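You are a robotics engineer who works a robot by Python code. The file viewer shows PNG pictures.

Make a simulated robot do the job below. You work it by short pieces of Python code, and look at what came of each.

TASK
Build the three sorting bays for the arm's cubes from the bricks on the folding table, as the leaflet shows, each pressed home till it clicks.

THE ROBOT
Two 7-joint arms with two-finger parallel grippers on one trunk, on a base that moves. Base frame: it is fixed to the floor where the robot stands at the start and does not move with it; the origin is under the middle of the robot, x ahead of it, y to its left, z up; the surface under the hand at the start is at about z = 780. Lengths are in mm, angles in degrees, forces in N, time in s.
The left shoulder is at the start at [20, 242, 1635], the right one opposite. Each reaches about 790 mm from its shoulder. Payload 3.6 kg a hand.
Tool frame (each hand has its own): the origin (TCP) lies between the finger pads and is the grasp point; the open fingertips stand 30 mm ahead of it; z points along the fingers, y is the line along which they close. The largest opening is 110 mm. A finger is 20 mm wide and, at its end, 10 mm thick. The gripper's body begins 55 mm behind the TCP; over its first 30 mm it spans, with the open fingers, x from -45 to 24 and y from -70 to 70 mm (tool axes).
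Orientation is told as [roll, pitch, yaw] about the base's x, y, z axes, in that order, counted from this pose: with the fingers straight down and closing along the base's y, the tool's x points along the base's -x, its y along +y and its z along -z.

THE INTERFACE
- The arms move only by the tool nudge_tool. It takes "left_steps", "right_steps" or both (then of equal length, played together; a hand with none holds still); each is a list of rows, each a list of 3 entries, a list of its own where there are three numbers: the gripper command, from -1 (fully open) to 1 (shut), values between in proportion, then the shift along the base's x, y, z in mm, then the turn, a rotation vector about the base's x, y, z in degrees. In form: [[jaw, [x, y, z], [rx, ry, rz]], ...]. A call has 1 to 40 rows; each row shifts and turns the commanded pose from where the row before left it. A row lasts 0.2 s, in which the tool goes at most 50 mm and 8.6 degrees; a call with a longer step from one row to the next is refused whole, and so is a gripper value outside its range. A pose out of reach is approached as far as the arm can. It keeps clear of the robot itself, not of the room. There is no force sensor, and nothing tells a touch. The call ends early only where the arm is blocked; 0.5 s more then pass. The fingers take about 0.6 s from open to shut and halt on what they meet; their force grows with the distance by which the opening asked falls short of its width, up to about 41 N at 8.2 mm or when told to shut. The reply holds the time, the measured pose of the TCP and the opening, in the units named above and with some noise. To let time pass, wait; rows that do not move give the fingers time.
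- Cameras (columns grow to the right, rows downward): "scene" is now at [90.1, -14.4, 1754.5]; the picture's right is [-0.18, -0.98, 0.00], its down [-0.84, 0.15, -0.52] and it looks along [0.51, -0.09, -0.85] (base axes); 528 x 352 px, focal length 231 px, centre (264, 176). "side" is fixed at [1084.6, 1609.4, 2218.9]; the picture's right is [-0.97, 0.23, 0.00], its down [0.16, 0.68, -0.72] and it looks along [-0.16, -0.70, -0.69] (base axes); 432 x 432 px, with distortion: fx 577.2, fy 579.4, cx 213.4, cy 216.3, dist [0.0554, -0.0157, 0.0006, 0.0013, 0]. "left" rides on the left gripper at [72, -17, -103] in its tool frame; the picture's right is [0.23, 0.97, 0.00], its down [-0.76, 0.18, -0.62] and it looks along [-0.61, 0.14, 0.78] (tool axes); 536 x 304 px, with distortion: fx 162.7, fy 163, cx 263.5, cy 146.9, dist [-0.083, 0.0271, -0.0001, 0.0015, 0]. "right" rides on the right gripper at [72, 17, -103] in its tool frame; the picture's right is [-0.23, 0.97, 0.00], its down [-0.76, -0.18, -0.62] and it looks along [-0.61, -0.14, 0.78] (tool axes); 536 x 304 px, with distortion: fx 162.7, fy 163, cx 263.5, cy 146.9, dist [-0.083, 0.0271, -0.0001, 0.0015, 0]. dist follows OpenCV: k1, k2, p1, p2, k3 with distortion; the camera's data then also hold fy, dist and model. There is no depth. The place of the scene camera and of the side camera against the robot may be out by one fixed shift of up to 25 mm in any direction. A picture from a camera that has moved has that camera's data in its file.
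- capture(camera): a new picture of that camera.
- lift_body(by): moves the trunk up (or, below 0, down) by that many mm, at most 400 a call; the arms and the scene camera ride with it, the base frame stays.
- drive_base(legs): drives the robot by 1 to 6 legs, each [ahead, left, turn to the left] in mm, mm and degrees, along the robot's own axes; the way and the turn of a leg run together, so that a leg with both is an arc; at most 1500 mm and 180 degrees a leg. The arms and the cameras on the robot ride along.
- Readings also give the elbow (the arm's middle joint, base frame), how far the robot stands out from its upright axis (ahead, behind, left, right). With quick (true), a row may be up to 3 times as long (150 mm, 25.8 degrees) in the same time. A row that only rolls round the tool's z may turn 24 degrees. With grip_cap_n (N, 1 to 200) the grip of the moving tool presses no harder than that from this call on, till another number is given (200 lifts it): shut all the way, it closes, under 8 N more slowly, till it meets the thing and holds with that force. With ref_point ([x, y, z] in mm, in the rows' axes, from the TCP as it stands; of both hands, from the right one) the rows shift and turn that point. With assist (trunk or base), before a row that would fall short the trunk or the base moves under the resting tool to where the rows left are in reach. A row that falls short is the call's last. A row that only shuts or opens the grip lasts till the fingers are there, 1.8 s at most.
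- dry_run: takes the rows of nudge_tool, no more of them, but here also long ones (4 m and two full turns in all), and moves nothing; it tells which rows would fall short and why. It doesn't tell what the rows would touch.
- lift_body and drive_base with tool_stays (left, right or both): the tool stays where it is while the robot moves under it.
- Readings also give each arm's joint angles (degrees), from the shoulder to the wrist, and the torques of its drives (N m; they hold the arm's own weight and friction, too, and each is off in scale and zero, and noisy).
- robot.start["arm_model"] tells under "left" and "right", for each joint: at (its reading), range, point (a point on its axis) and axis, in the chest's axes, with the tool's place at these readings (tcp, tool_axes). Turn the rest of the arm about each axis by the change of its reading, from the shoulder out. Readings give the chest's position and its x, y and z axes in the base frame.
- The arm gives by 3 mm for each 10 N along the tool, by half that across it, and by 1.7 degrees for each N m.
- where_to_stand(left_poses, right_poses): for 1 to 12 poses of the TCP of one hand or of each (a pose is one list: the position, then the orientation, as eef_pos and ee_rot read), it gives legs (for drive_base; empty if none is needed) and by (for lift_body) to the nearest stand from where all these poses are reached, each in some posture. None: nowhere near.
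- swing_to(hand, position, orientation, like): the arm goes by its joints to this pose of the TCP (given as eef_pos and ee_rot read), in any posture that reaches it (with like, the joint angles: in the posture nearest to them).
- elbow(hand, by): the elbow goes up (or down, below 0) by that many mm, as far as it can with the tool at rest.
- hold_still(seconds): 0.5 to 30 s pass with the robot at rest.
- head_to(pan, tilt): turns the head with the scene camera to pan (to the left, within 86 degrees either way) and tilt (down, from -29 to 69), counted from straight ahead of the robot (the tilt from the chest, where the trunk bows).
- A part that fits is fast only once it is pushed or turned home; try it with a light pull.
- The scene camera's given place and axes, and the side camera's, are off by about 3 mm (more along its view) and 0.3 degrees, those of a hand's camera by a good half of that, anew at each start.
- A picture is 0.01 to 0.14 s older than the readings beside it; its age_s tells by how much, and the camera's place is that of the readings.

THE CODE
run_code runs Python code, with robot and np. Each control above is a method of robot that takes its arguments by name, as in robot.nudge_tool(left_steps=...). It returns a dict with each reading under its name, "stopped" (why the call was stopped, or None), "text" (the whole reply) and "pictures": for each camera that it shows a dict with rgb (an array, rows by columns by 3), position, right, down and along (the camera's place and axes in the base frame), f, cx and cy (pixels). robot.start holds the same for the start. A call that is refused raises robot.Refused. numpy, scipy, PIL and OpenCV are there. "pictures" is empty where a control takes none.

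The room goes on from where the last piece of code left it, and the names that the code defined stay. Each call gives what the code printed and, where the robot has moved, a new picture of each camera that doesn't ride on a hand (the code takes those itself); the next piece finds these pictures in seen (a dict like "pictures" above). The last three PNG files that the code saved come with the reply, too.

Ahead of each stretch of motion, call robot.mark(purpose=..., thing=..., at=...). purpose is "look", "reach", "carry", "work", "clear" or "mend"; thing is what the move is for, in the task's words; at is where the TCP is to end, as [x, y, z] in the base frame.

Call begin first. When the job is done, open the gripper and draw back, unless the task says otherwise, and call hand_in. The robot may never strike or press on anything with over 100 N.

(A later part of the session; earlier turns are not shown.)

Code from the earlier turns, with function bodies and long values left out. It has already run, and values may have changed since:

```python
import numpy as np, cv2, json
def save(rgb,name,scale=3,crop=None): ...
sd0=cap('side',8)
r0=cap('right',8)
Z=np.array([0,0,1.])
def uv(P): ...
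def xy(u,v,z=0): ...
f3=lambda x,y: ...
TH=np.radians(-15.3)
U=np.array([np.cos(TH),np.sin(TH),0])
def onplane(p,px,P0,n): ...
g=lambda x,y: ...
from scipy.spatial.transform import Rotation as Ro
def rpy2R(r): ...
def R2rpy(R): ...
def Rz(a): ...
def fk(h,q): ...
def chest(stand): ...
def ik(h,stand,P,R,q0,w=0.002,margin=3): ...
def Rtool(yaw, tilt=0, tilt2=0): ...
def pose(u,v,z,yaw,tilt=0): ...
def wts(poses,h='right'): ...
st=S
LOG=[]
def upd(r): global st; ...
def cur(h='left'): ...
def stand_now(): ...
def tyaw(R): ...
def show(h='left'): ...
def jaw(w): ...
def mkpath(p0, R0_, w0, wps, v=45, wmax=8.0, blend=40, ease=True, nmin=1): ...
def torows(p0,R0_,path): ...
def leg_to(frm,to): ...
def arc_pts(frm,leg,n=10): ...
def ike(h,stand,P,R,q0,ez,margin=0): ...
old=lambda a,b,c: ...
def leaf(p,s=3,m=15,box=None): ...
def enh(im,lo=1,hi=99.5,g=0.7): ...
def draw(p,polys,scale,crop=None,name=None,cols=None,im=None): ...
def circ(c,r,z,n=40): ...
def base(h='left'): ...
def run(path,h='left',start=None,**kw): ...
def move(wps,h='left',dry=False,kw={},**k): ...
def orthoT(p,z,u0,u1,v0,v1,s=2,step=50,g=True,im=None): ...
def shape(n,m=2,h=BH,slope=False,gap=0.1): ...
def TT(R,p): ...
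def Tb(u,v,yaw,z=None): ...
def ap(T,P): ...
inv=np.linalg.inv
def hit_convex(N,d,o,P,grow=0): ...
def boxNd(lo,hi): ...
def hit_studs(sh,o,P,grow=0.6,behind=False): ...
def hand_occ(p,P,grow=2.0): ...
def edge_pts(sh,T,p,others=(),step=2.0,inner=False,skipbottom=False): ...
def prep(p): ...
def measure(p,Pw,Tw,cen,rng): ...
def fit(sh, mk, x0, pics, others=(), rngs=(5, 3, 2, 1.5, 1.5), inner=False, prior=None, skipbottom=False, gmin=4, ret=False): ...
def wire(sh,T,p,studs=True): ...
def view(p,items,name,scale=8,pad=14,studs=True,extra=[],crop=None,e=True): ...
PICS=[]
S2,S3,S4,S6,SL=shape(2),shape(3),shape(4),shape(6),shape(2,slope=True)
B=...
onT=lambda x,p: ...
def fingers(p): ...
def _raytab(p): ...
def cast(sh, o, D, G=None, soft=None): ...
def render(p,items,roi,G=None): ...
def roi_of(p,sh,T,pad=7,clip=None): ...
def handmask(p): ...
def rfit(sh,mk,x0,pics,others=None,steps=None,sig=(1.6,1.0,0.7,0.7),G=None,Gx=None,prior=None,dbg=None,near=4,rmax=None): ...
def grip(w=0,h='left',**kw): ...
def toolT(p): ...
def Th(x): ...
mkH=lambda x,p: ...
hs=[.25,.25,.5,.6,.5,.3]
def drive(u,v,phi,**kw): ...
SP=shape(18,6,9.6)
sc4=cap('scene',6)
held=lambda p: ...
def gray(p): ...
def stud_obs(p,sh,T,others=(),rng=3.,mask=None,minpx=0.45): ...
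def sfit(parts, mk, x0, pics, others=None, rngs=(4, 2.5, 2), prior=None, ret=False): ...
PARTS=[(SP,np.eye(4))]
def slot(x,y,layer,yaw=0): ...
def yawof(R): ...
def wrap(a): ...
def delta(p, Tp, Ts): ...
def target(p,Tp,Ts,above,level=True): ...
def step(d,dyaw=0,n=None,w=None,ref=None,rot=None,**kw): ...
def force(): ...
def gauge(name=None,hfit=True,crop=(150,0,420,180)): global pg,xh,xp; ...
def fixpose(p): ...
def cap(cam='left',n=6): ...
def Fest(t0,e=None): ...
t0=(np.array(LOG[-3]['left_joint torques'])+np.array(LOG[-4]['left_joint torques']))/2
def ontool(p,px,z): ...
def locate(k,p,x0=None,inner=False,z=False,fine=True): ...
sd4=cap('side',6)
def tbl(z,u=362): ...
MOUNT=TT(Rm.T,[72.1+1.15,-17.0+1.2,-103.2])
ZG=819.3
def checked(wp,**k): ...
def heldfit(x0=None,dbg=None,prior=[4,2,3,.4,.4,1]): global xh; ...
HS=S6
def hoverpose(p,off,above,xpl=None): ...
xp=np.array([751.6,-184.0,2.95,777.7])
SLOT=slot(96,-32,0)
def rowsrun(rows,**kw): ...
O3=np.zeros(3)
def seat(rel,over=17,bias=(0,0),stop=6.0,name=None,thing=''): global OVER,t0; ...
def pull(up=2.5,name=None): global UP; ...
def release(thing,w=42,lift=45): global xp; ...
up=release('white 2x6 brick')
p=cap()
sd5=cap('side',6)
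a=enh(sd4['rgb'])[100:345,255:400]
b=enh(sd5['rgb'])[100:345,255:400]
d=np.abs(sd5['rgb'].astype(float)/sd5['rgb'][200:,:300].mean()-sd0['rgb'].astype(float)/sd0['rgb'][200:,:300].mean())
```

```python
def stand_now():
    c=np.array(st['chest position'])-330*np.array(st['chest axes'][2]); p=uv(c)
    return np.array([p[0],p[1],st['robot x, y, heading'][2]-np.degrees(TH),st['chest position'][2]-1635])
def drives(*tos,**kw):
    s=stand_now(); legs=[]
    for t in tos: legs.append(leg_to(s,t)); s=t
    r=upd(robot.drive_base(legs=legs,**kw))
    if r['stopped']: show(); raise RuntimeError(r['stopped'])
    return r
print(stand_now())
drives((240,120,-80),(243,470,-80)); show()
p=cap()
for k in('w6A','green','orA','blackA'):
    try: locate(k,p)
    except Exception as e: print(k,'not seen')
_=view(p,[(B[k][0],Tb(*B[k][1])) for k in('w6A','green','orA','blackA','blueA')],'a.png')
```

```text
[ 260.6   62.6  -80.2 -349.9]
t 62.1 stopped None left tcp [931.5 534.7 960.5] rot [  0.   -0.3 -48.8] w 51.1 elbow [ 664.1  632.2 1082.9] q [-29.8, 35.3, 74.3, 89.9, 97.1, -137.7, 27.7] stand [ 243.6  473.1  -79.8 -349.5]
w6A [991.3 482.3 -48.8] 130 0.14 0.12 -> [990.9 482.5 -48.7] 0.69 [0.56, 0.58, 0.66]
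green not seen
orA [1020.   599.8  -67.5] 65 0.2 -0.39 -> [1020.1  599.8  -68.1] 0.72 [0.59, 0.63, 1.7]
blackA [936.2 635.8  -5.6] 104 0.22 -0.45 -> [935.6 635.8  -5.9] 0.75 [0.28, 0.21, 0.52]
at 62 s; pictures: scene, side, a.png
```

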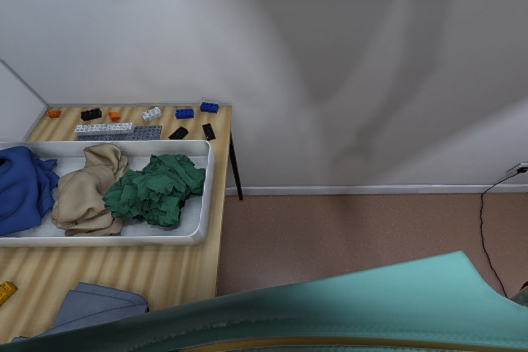

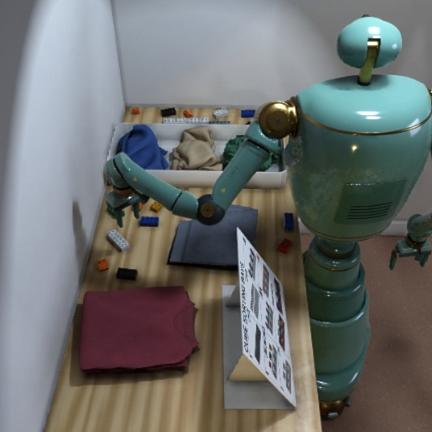

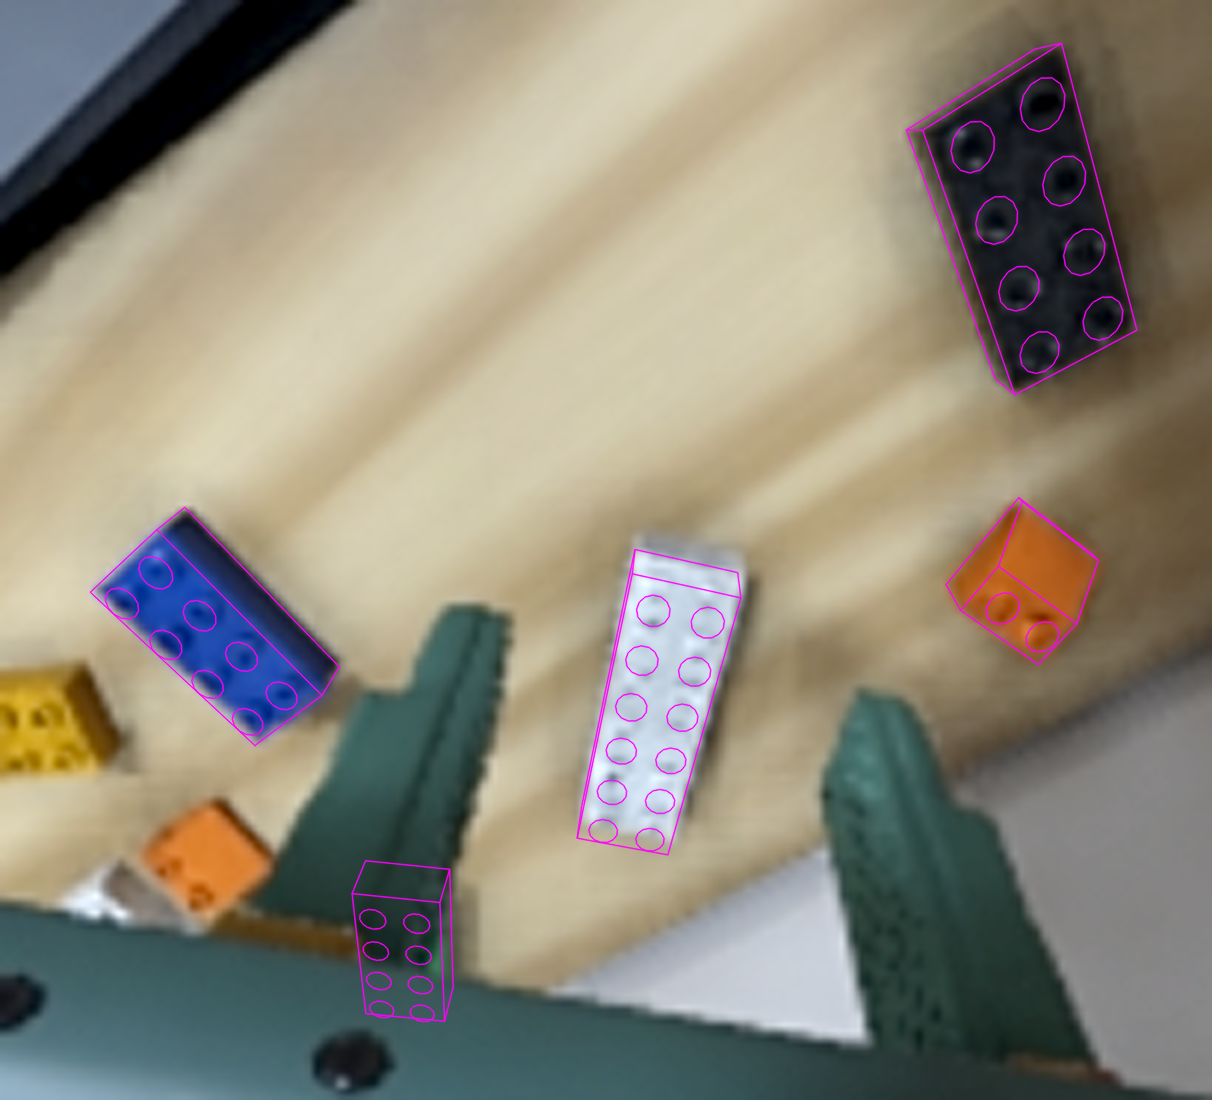

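```python
def locate(k,p,x0=None,edge=True):
    sh,xx=B[k]; xx=np.array(xx if x0 is None else x0,float); c=[xx]
    if edge: c.append(fit(sh,onT,xx,[p],inner=True)[0])
    res=[rfit(sh,onT,x,[p],steps=[.3,.3,.4],sig=(1.4,1.0,.7),prior=[6,6,6]) for x in c]
    x,i=max(res,key=lambda r:r[1]['r2']); print(k,[(r[0].round(1).tolist(),r[1]['r2']) for r in res],i['sd'])
    B[k][1]=x; return x
locate('w6A',p,[986.3,487,-48.6])
B['yellow'][1]=(872,306,52)
for k in ('blueA','yellow','orB'): locate(k,p)
_=view(p,[(B[k][0],Tb(*B[k][1])) for k in('w6A','yellow','orB','blueA')],'a.png')
```

```text
w6A [([986.3, 487.7, -48.6], 0.79), ([986.3, 487.7, -48.6], 0.78)] [0.4, 0.38, 0.51]
blueA [([889.9, 393.2, -1.2], 0.9), ([890.0, 393.4, -0.3], 0.9)] [0.31, 0.28, 0.58]
yellow [([870.5, 310.8, 57.8], 0.87), ([870.4, 311.1, 59.1], 0.88)] [0.27, 0.37, 0.82]
orB [([943.5, 315.9, -98.7], 0.88), ([943.2, 313.9, -94.1], 0.83)] [0.77, 1.5, 3.52]
at 62 s; pictures: a.png
```

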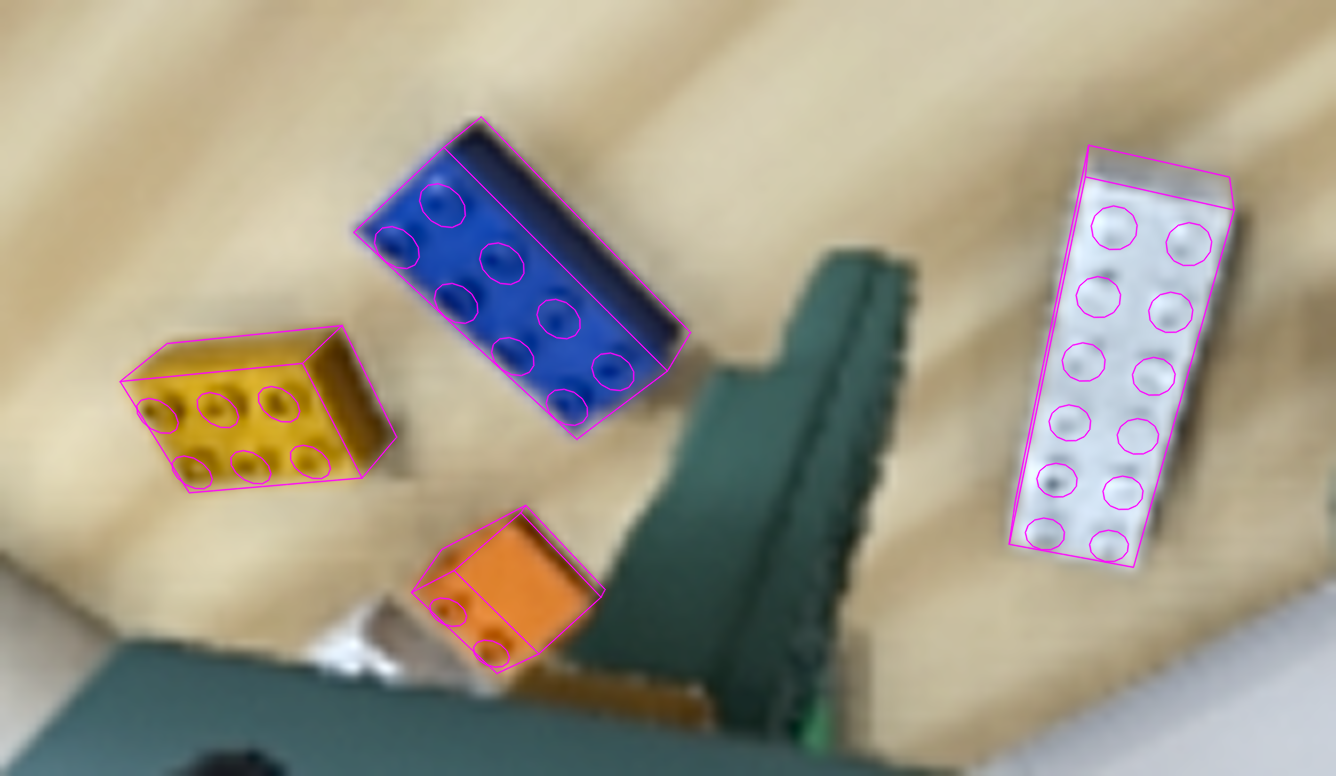

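```python
u_,v_,a_=B['w6A'][1]
checked([(xy(u_,v_,865),Rtool(a_),52),(xy(u_,v_,ZG),Rtool(a_),50)],v=42,blend=25); show()
grip(0); HS=S6; HY=0
p=heldfit([0,0,38,0,0,.4],prior=[4,2,3,.2,.4,1])
assert 28<st['left_grip_width']<33
SLOT=slot(-96,-32,0)
robot.mark(purpose='carry',thing='white 2x6 brick',at=[float(x) for x in xy(656,-222,825)])
P0,R_=cur()
checked([(P0+[0,0,45],R_,0),(xy(890,385,945),Rtool(-35),0),(xy(675,195,955),Rtool(-8),0)],blend=45); show()
drives((243,70,-80)); show()
p=cap(); save(p['rgb'],'a.png',3)
xq,i=sfit(PARTS,lambda x,p:Tb(*x),xp,[p],others=held); print(xq.round(2).tolist(),i)
```

```text
t 63.7 stopped None left tcp [985.1 488.  820.4] rot [ -0.1  -0.2 -48.9] w 51.1 elbow [ 707.6  544.6 1071.4] q [-9.7, 42.7, 55.2, 51.0, 65.7, -98.5, -3.5] stand [ 243.6  473.2  -79.8 -349.5]
 held [-1.88, -0.29, 38.57, -0.03, -0.06, -0.1] 0.8 [0.2, 0.13, 0.34, 0.19, 0.26, 0.16] w 30.3
t 67.2 stopped None left tcp [677.  194.4 954.6] rot [ 0.2  0.3 -7.6] w 30.3 elbow [ 726.2  472.9 1080. ] q [7.7, 49.1, -5.8, 117.1, 103.3, -135.7, 148.1] stand [ 241.6  471.6  -79.8 -349.2]
t 71.4 stopped None left tcp [ 676.2 -208.8  954.9] rot [ 0.2  0.3 -7.8] w 30.3 elbow [ 728.5   67.7 1078.5] q [7.7, 49.1, -5.8, 117.1, 103.3, -135.7, 148.1] stand [ 243.9   70.5  -80.4 -348.5]
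[752.26, -186.34, 3.08, 779.73] {'n': 19, 'med': 0.31, 'sd': [0.17, 0.45, 0.2, 1.0]}
at 71 s; pictures: scene, side, a.png
```

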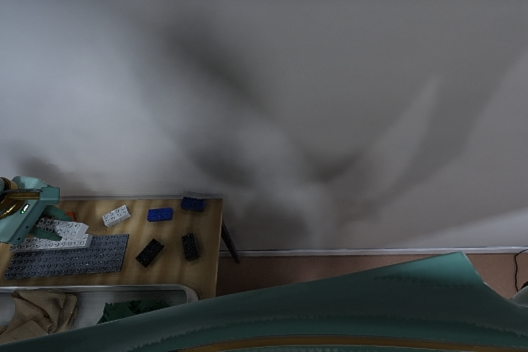

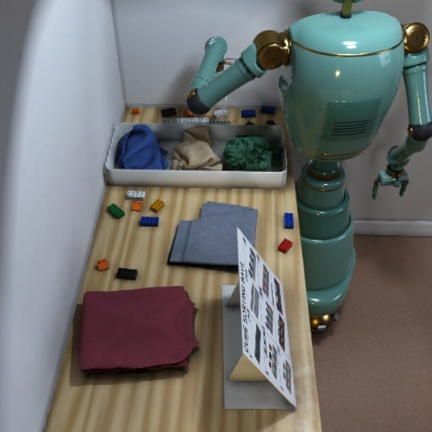

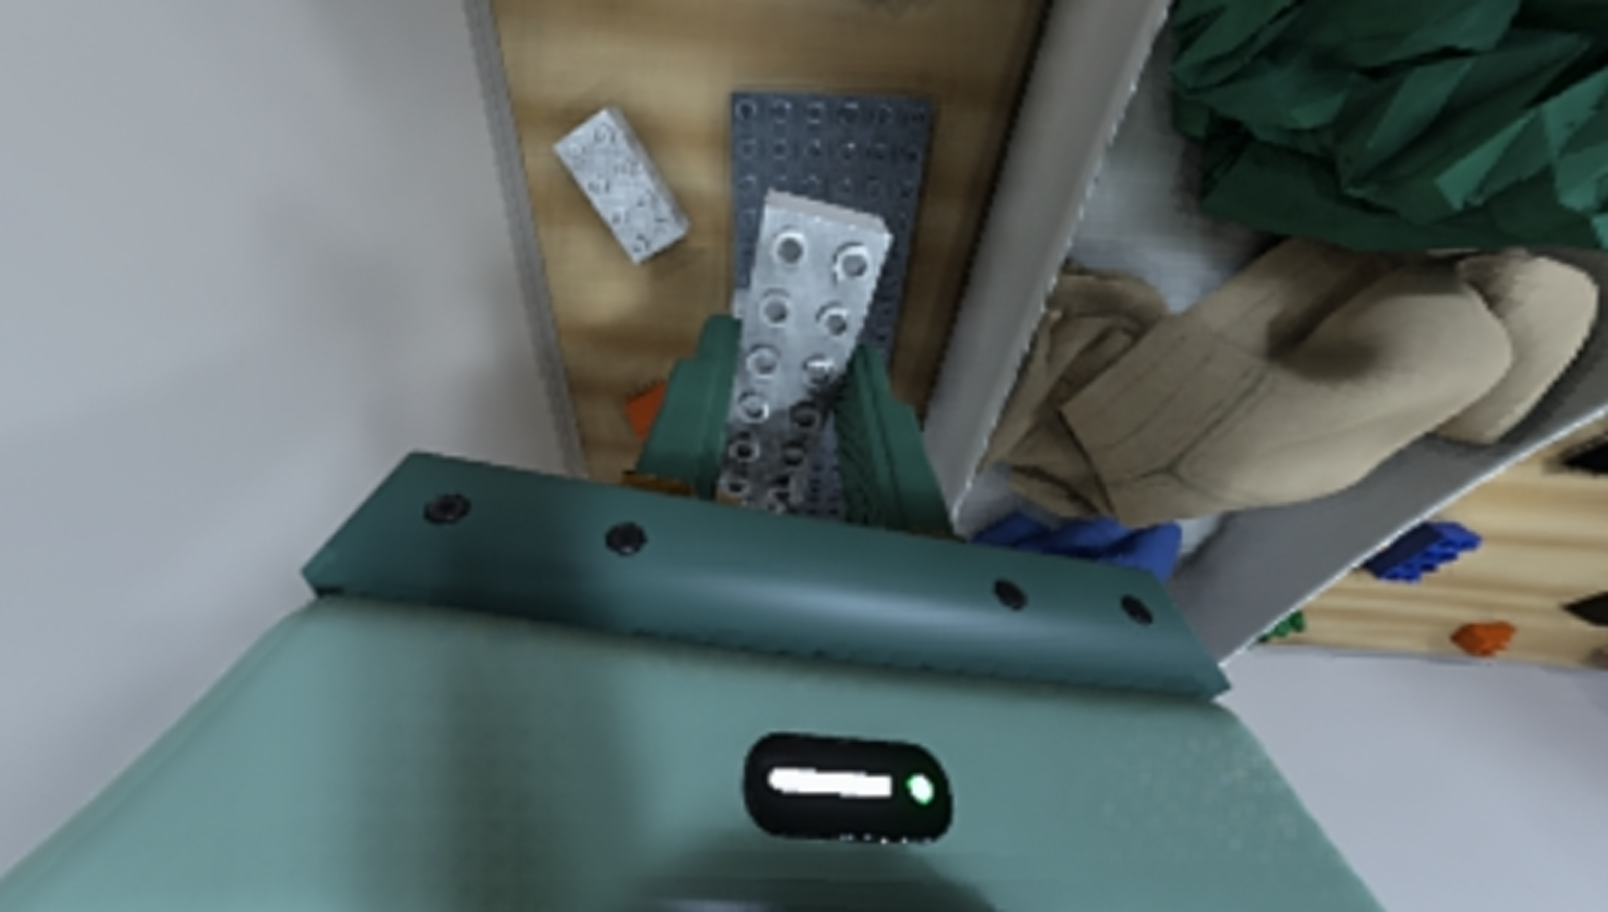

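```python
locate('w4B',p)
xp=np.array([752.0,-185.2,3.2,777.7])
P,R=hoverpose(p,(-4,0),13); print(uv(P),tyaw(R))
checked([(P+[0,0,35]-U*3,R,0),(P,R,0)],blend=20,v=40); show()
rel=gauge('a.png')
```

```text
w4B [([659.0, -291.6, 32.9], 0.62), ([657.2, -292.6, 32.9], 0.84)] [0.2, 0.2, 0.5]
[ 652.1 -222.5  838.9] [0.  0.  3.1]
t 73.0 stopped None left tcp [ 651.5 -221.   839.1] rot [ 0.  -0.2  3. ] w 30.3 elbow [ 656.2   67.8 1020.8] q [4.5, 32.4, -8.4, 102.8, 72.7, -119.4, 137.5] stand [ 244.6   70.1  -80.4 -348.1]
 held [-2.33, 0.0, 39.21, 0.34, -0.38, 0.15] 0.8
 plate [751.76, -185.28, 3.03, 777.97] 9 0.1 | brick off slot [-3.54, 1.62, 12.32] [-0.34, -0.58, -0.19] | tcp [ 651.5 -221.   839.1] [ 0.  -0.2  3. ] cam tcp [ 651.5 -221.   839.1] w 30.3 tq [7.63, 8.15, 5.21, 6.99, 0.17, -0.09, -0.08]
at 73 s; pictures: scene, side, a.png
```

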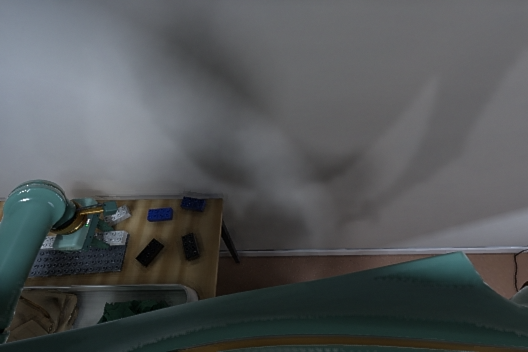

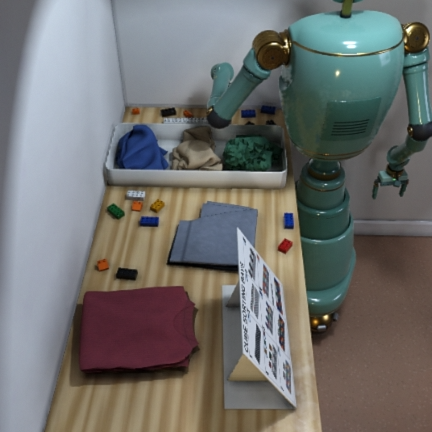

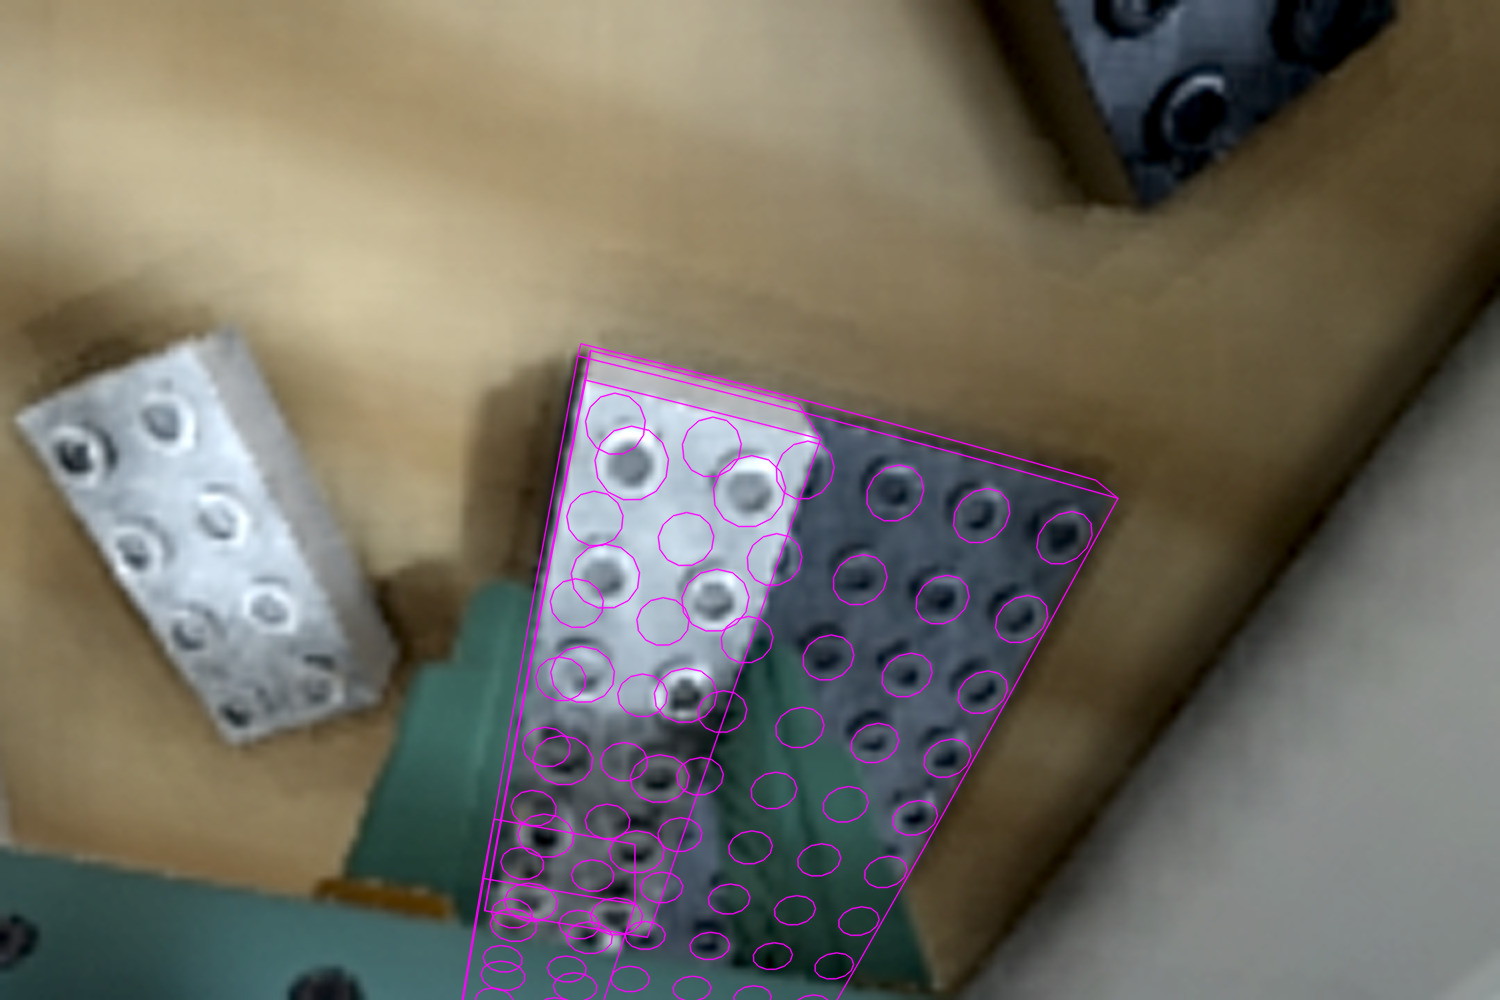

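```python
def home(rel,thing,bias=(0,0),over=17,stop=6.0,name=None):
    r=seat(rel,over=over,bias=bias,thing=thing,stop=stop)
    if r[2,3]>1.2: print('NOT HOME'); view(pg,[(s,Tb(*xp)@T) for s,T in PARTS]+[(HS,Tb(*xp)@SLOT@r)],'a.png',crop=(150,0,420,180)); return False
    r2=pull(2.5,name)
    ok=(r2[2,3]-r[2,3]<0.9) and UP>1.2
    print('HOLDS' if ok else 'CHECK'); return ok
ok=home(rel,'white 2x6 brick',bias=(0,-.1),name='a.png')
sc=cap('scene',6)
for k in('blackC','blackD','blueC','blueD'):
    print(k,fit(S4,onT,B[k][1],[sc4])[0],fit(S4,onT,B[k][1],[r0])[0],fit(S4,onT,B[k][1],[sc])[0])
```

```text
STOPPED stopped in row 7 (left hand): the arm was blocked; the commanded pose is now the measured one
 held [-2.21, -0.12, 38.9, 0.35, -0.28, 0.22] 0.82
 plate [753.09, -185.7, 3.26, 778.3] 13 0.22 | brick off slot [0.39, -3.8, 4.31] [-0.45, -0.58, -0.48] | tcp [ 657.2 -226.8  831.1] [-0.1 -0.3  3. ] cam tcp [ 657.2 -226.8  831.1] w 30.3 tq [5.33, 5.64, 3.05, 4.57, 0.23, -0.04, -0.09]
 fell 8.0 of 12.32 over 21.3 F 8.947455206130982
NOT HOME
blackC [ 546.4 -196.1   57.1] [ 536.  -191.6   56.6] [ 546.  -195.3   56.9]
blackD [ 446.2 -211.   -68.6] [ 432.8 -204.5  -68.3] [ 445.7 -210.3  -68.2]
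blueC [ 543.7 -299.6    5.1] [ 532.8 -296.     4.2] [ 543.3 -299.     5.3]
blueD [ 455.8 -332.   -10.6] [ 444.6 -327.8  -10.1] [ 455.2 -331.1   -9.1]
at 75 s; pictures: scene, side, a.png
```

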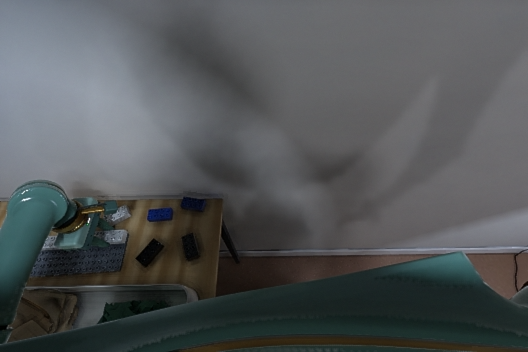

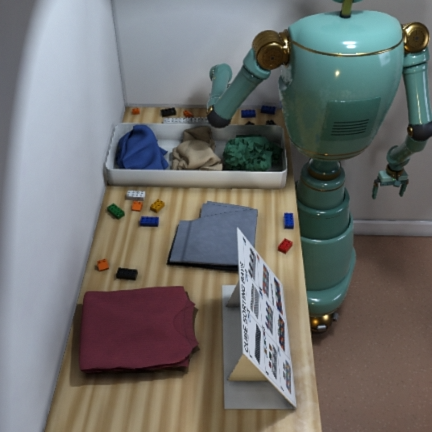

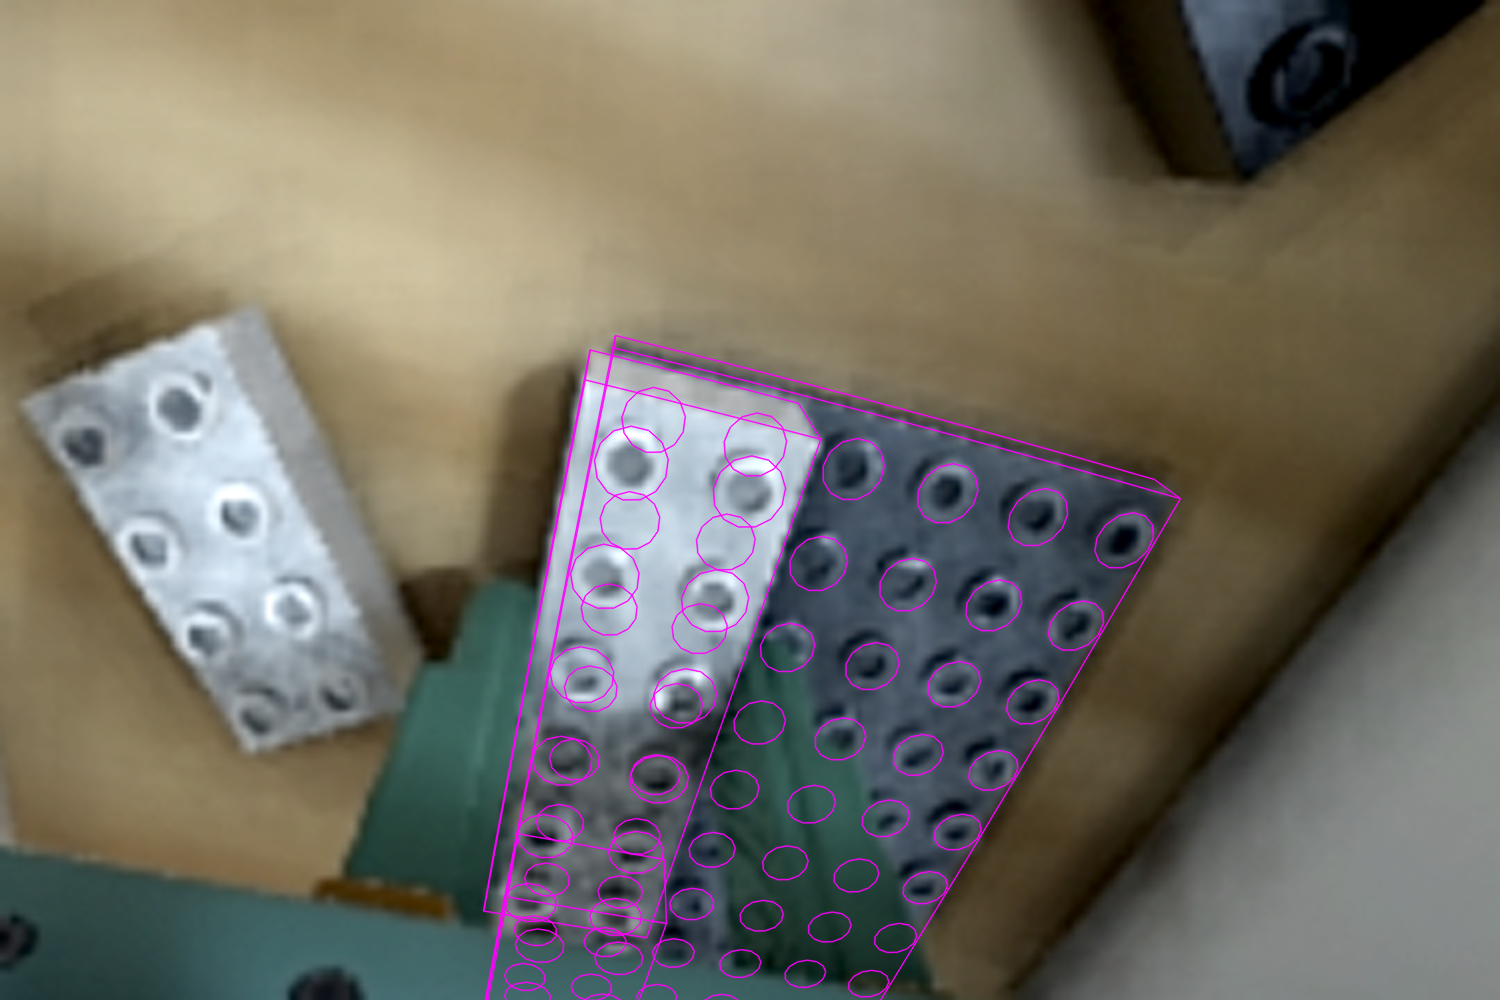

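```python
for e in LOG[-3:]: print(e['t'],uv(e['left_eef_pos']),uv(e['chest position']),e['left_joint angles'],uv(e['left_elbow']))
robot.mark(purpose='mend',thing='white 2x6 brick',at=[float(x) for x in xy(656,-223,834)])
Rp=Tb(*xp)[:3,:3]; d=Rp@np.array([-.5,3.7,0])
rowsrun([(0,[0,0,4],O3),(0,d*.7,[0,0,.3]),(0,d*.3,O3)]); rel=gauge()
print(uv(st['chest position']),st['left_joint angles'])
```

```text
71.4 [ 676.2 -208.8  954.9] [ 248.    46.5 1286.5] [7.7, 49.1, -5.8, 117.1, 103.3, -135.7, 148.1] [ 728.5   67.7 1078.5]
73.0 [ 651.5 -221.   839.1] [ 248.8   46.4 1286.9] [4.5, 32.4, -8.4, 102.8, 72.7, -119.4, 137.5] [ 656.2   67.8 1020.8]
75.0 [ 657.2 -226.8  831.1] [ 248.3   46.6 1286.4] [5.5, 32.0, -8.6, 100.0, 70.8, -116.9, 134.8] [ 653.5   63.5 1021.2]
 held [-2.3, -0.15, 38.93, 0.34, -0.46, 0.3] 0.8
 plate [752.86, -186.19, 3.43, 778.19] 10 0.2 | brick off slot [-0.42, 1.85, 5.7] [-0.54, -0.76, -0.83] | tcp [ 655.9 -221.9  832.4] [-0.2 -0.3  2.9] cam tcp [ 655.9 -221.9  832.4] w 30.3 tq [7.23, 7.88, 5.39, 6.64, 0.12, -0.04, -0.09]
[ 248.7   46.5 1286.9] [4.4, 32.4, -8.3, 101.4, 71.2, -117.2, 135.5]
at 76 s; pictures: scene, side
```

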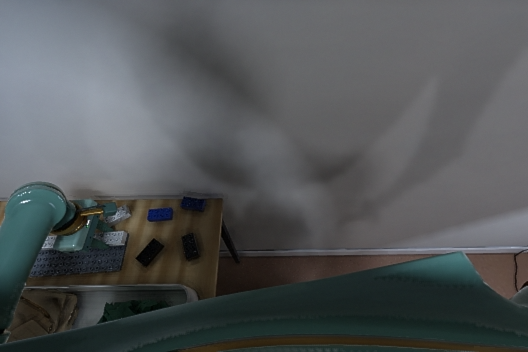

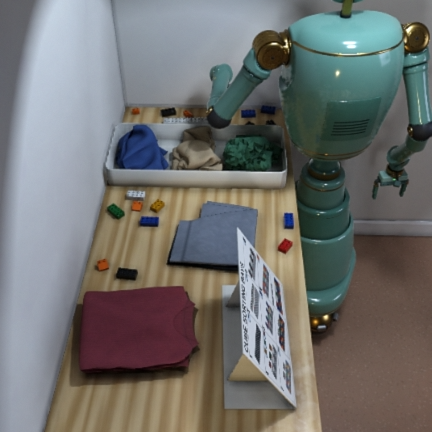

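```python
def corr(rel,bias=(0.15,-0.1)):
    Ts=Tb(*xp)@SLOT; Tc=Ts@rel; P,R=cur()
    dy=-yawof(rel[:3,:3]); d=Ts[:3,3]-Tc[:3,3]+Tb(*xp)[:3,:3]@[bias[0],bias[1],0]
    d+=Rz(dy)@(P-Tc[:3,3])-(P-Tc[:3,3]); d[2]=0
    return d,dy
d,dy=corr(rel); print(uv(d),dy)
rowsrun([(0,d*.35+[0,0,-1.5],[0,0,.5]),(0,[0,0,-3],O3)]); rel=gauge(); print(Fest(t0))
```

```text
[ 0.7 -2.   0. ] 0.8268200104422331
 held [-2.34, -0.1, 38.95, 0.23, -0.43, 0.31] 0.81
 plate [753.83, -186.76, 3.56, 778.36] 10 0.22 | brick off slot [-0.37, 0.72, 3.81] [-0.63, -0.74, -0.07] | tcp [ 657.  -223.8  830.7] [-0.4 -0.3  3.8] cam tcp [ 657.  -223.8  830.7] w 30.3 tq [5.34, 6.7, 4.04, 4.95, 0.02, 0.1, -0.1]
(7.297065112262528, [0.35, 0.114, 0.178, 0.256, -0.004, 0.007, -0.0], array([ 6.5, 12.7,  6.6,  8. ]))
at 77 s; pictures: scene, side
```

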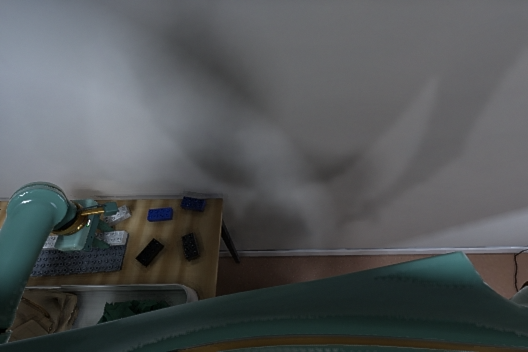

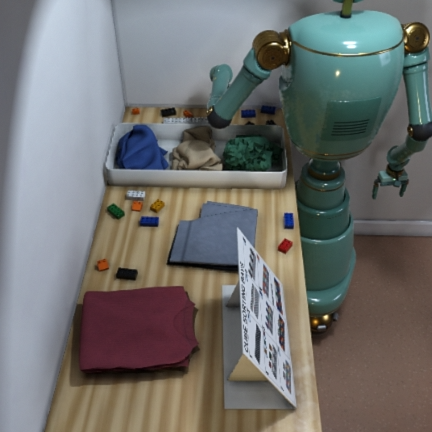

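```python
def give(K=1600.):
    q=np.array(st['left_joint angles']); p,R,pts,axs=fk('left',q); J=(np.cross(axs,p-pts)/1000)[:4]@np.array(st['chest axes'])
    return (J.T@J@Z)/K*1000   # mm per N of upward force
print(uv(give())*35)
def press(rel,now,over=15.,lat=O3,name=None):
    # now: how far the commanded pose already is below the measured one
    global OVER,LAT
    z0=cur()[0][2]; tot=rel[2,3]+over-now; g=give()*33; g[2]=0; LAT=-g*.8
    rowsrun([(0,LAT*f+lat*l+[0,0,-tot*f],O3) for f,l in((.2,1),(.3,0),(.3,0),(.2,0))])
    r=gauge(name); z=cur()[0][2]
    if st['stopped']: OVER=0;LAT=O3
    else: OVER=now+tot-(z0-z)
    print(' fell',round(z0-z,2),'over',round(OVER,1),'F',round(Fest(t0)[0],1)); return r
def pull(up=2.5,name=None):
    global UP
    z=cur()[0][2]; tot=OVER+up
    rowsrun([(0,-LAT*l+[0,0,tot*f],O3) for f,l in((.55,.6),(.33,.4),(.12,0))]); r=gauge(name); UP=cur()[0][2]-z; print(' rose',round(UP,2),'F',round(Fest(t0)[0],1)); return r
robot.mark(purpose='work',thing='white 2x6 brick',at=[float(x) for x in xy(657,-224,826)])
d,dy=corr(rel)
r1=press(rel,2.8,lat=d)
if r1[2,3]<1.2: r2=pull(2.5,'a.png')
```

```text
[ 1.9 -4.1  4.4]
 held [-2.38, -0.14, 38.92, 0.34, -0.47, 0.39] 0.81
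 plate [753.39, -187.71, 3.23, 779.2] 10 0.24 | brick off slot [0.31, 1.21, 2.8] [-1.03, -0.97, 0.29] | tcp [ 656.8 -223.4  830.5] [-0.7 -0.5  3.9] cam tcp [ 656.8 -223.4  830.5] w 30.3 tq [-6.66, 0.18, -5.8, -7.16, 0.15, 0.59, -0.1]
 fell 0.2 over 18.6 F 49.2
at 78 s; pictures: scene, side
```

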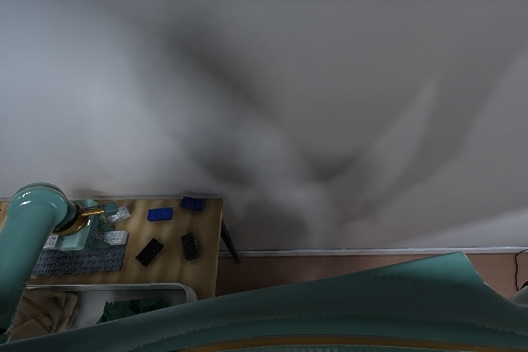

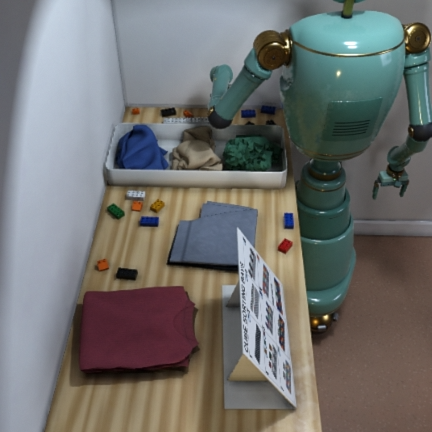

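```python
robot.mark(purpose='mend',thing='white 2x6 brick',at=[float(x) for x in xy(657,-225,829)])
Rp=Tb(*xp)[:3,:3]
rowsrun([(0,-LAT*.6+[0,0,9],O3),(0,-LAT*.4+[0,0,6],O3),(0,Rp@[0,-.6,0],O3),(0,Rp@[0,-.6,0],O3)]); rel=gauge('a.png'); print(Fest(t0))
```

```text
held [-2.3, -0.14, 38.81, 0.32, -0.38, 0.36] 0.8
 plate [752.3, -188.69, 3.38, 778.54] 10 0.25 | brick off slot [0.21, 0.71, 3.57] [-0.62, -0.78, 0.26] | tcp [ 655.9 -225.4  830.5] [-0.3 -0.4  4. ] cam tcp [ 655.9 -225.4  830.5] w 30.3 tq [5.97, 5.67, 3.21, 3.79, 0.03, 0.25, -0.11]
(8.731858700426374, [0.352, 0.114, 0.178, 0.256, -0.004, 0.007, -0.0], array([ 4.7, 21.8, 11.2, 12.5]))
at 79 s; pictures: scene, side, a.png
```

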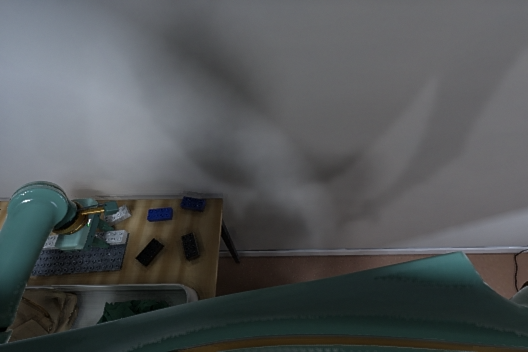

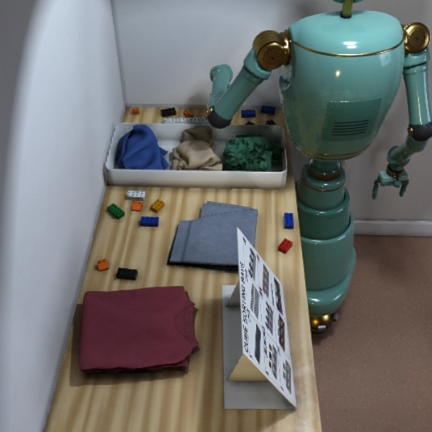

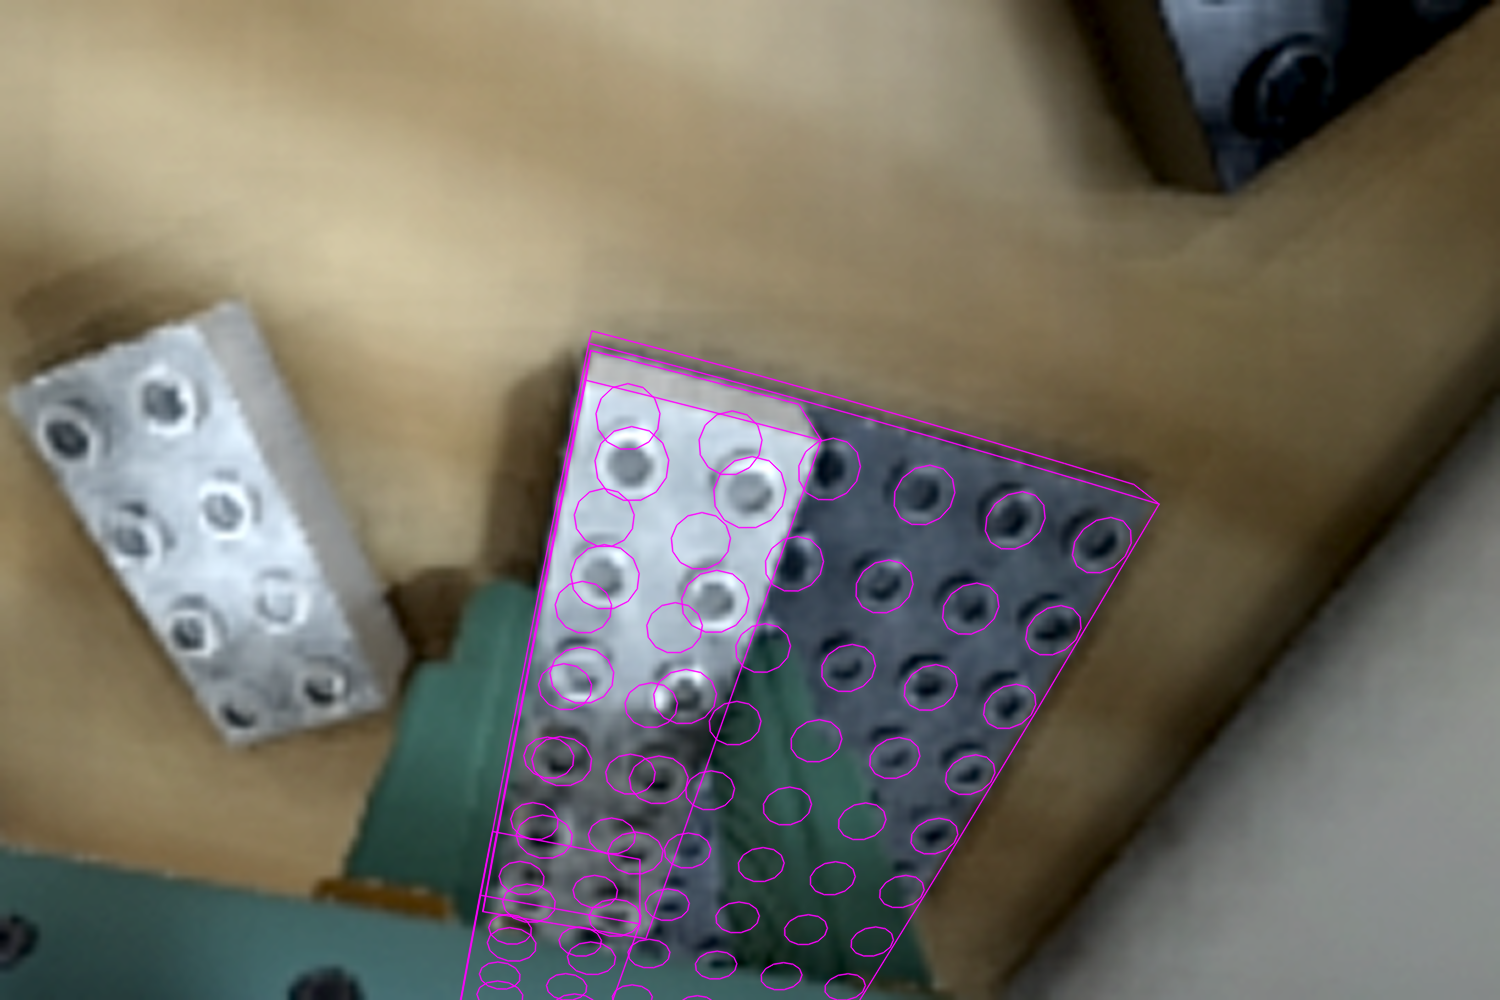

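```python
for i,p in enumerate(PICS): print(i,p['t'],uv(p['Ttool'][:3,3]),end=' | ')
def refix(p):
    Tc=p['Ttool']@MOUNT; p['position']=Tc[:3,3]; p['right'],p['down'],p['along']=Tc[:3,0],Tc[:3,1],Tc[:3,2]
for p in PICS: refix(p)
def T6(x): return TT(Ro.from_euler('xyz',x[3:6],degrees=True).as_matrix(),x[:3])
def relfit(p,sl,x_h,parts,sub=None,tilt=.3):
    # plate pose relative to the held brick
    Tc=toolT(p)@Th(x_h)
    if sub is not None:
        s=dict(SP); m=sub(SP['studs']-sl[:3,3]); s['studs']=SP['studs'][m]; parts=[(s,np.eye(4))]
    mk=lambda x,p:Tc@inv(T6(x))@inv(sl)
    return sfit(parts,mk,[0,0,2,0,0,0],[p],others=lambda p:[(S6,Tc)],prior=[9,9,9,tilt,tilt,9])
print()
for p in PICS:
    if p['t'] in(35.7,36.6) or 35<p['t']<39.5 or 50<p['t']<52.5 or p['t']>74:
        sl=slot(0,-32,0) if p['t']<40 else slot(96,-32,0) if p['t']<60 else slot(-96,-32,0)
        x0=[1.05,0,35.7,0,0,.3] if p['t']<40 else [-.4,0,39.1,0,0,.6] if p['t']<60 else [-2.3,0,38.9,0,0,.3]
        x_h,_=rfit(S6,mkH,x0,[p],steps=hs,prior=[3,3,3,.1,.5,1],sig=(1,.7))
        if 74<p['t']<75.5: continue
        a,i=relfit(p,sl,x_h,PARTS[:1],tilt=3); b,j=relfit(p,sl,x_h,None,sub=lambda s:(s[:,0]>-48)&(s[:,0]<48),tilt=.3)
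        print(p['t'],x_h.round(2).tolist(),'all',a.round(2).tolist(),i['n'],'sub',b.round(2).tolist(),j['n'])
```

```text
0 15.8 [862.2 460.3 999.6] | 1 21.1 [879.4 487.1 873.1] | 2 24.7 [880.2 486.3 817.5] | 3 25.7 [879.7 486.1 817.8] | 4 28.4 [700.7 192.  954.3] | 5 32.4 [ 727.3 -208.1  954.9] | 6 33.9 [ 757.5 -215.7  836.4] | 7 34.9 [ 757.1 -215.2  828.4] | 8 35.8 [ 757.7 -215.6  826.1] | 9 36.6 [ 757.7 -215.6  825.7] | 10 37.5 [ 756.4 -215.3  823. ] | 11 37.9 [ 756.5 -215.4  823. ] | 12 38.7 [ 756.2 -214.9  826.2] | 13 42.8 [ 933.4 -127.   942.5] | 14 44.3 [ 935.7 -213.7  943.1] | 15 46.4 [ 986.2 -190.2  820.5] | 16 49.2 [ 852.4 -209.   837.3] | 17 50.8 [ 848.9 -211.4  825. ] | 18 51.7 [ 849.9 -211.2  827.2] | 19 58.5 [949.8 123.1 960.9] | 20 62.1 [931.5 534.7 960.5] | 21 64.2 [985.3 488.1 820.6] | 22 71.4 [ 676.2 -208.8  954.9] | 23 73.0 [ 651.5 -221.   839.1] | 24 75.0 [ 657.2 -226.8  831.1] | 25 75.9 [ 655.9 -221.9  832.4] | 26 76.5 [ 657.  -223.8  830.7] | 27 77.6 [ 656.8 -223.4  830.5] | 28 78.6 [ 655.9 -225.4  830.5] | 
35.8 [1.92, -0.24, 34.2, 0.02, -0.2, 0.31] all [1.47, -0.25, 5.0, -0.15, -0.06, -0.11] 26 sub [1.9, 0.44, 3.59, 0.04, 0.13, -0.02] 11
36.6 [1.79, -0.16, 34.41, 0.01, -0.24, 0.35] all [1.64, -0.15, 4.44, -0.23, -0.22, -0.1] 26 sub [2.04, 0.49, 3.09, 0.03, 0.1, 0.04] 11
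37.5 [1.85, -0.09, 34.22, 0.01, -0.21, 0.28] all [1.64, -0.14, 1.15, 0.01, -0.57, -0.1] 26 sub [1.63, -0.08, 0.83, 0.03, 0.02, -0.1] 11
37.9 [1.71, -0.04, 34.37, 0.02, -0.28, 0.27] all [1.79, -0.1, 1.14, -0.12, -0.62, -0.1] 26 sub [1.86, 0.05, 0.53, 0.04, 0.01, -0.06] 11
38.7 [1.79, -0.06, 34.2, 0.01, -0.24, 0.37] all [1.7, -0.13, 1.26, -0.14, -0.49, -0.22] 26 sub [1.84, 0.03, 0.73, 0.04, 0.02, -0.08] 11
50.8 [-0.38, 0.05, 39.17, 0.01, -0.08, 0.75] all [0.42, 0.04, -1.38, 0.48, 0.31, -0.02] 23 sub [0.47, -0.05, -0.54, 0.09, 0.14, 0.21] 10
51.7 [-0.42, 0.06, 39.26, 0.01, -0.07, 0.76] all [0.43, 0.05, -1.46, 0.51, 0.26, -0.09] 23 sub [0.3, -0.09, -0.6, 0.07, 0.14, -0.03] 10
75.9 [-2.24, -0.06, 38.95, 0.03, -0.26, 0.32] all [-0.3, 1.89, 4.93, 0.32, 0.48, -0.61] 10 sub [-0.4, 1.89, 5.34, 0.02, 0.05, -0.73] 10
76.5 [-2.3, -0.06, 39.0, 0.03, -0.3, 0.38] all [-0.29, 0.81, 3.26, -0.12, -0.19, -0.03] 10 sub [-0.25, 0.82, 3.08, -0.01, -0.02, 0.02] 10
77.6 [-2.32, -0.03, 39.01, 0.02, -0.24, 0.38] all [0.68, 1.59, 0.72, 0.7, 0.51, 0.75] 10 sub [0.49, 1.44, 1.66, 0.06, 0.05, 0.58] 10
78.6 [-2.26, -0.03, 38.87, 0.02, -0.21, 0.36] all [0.33, 0.87, 2.55, 0.36, 0.15, 0.43] 10 sub [0.26, 0.8, 3.05, 0.02, 0.01, 0.39] 10
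at 79 s; pictures: none, as the robot has not moved
```

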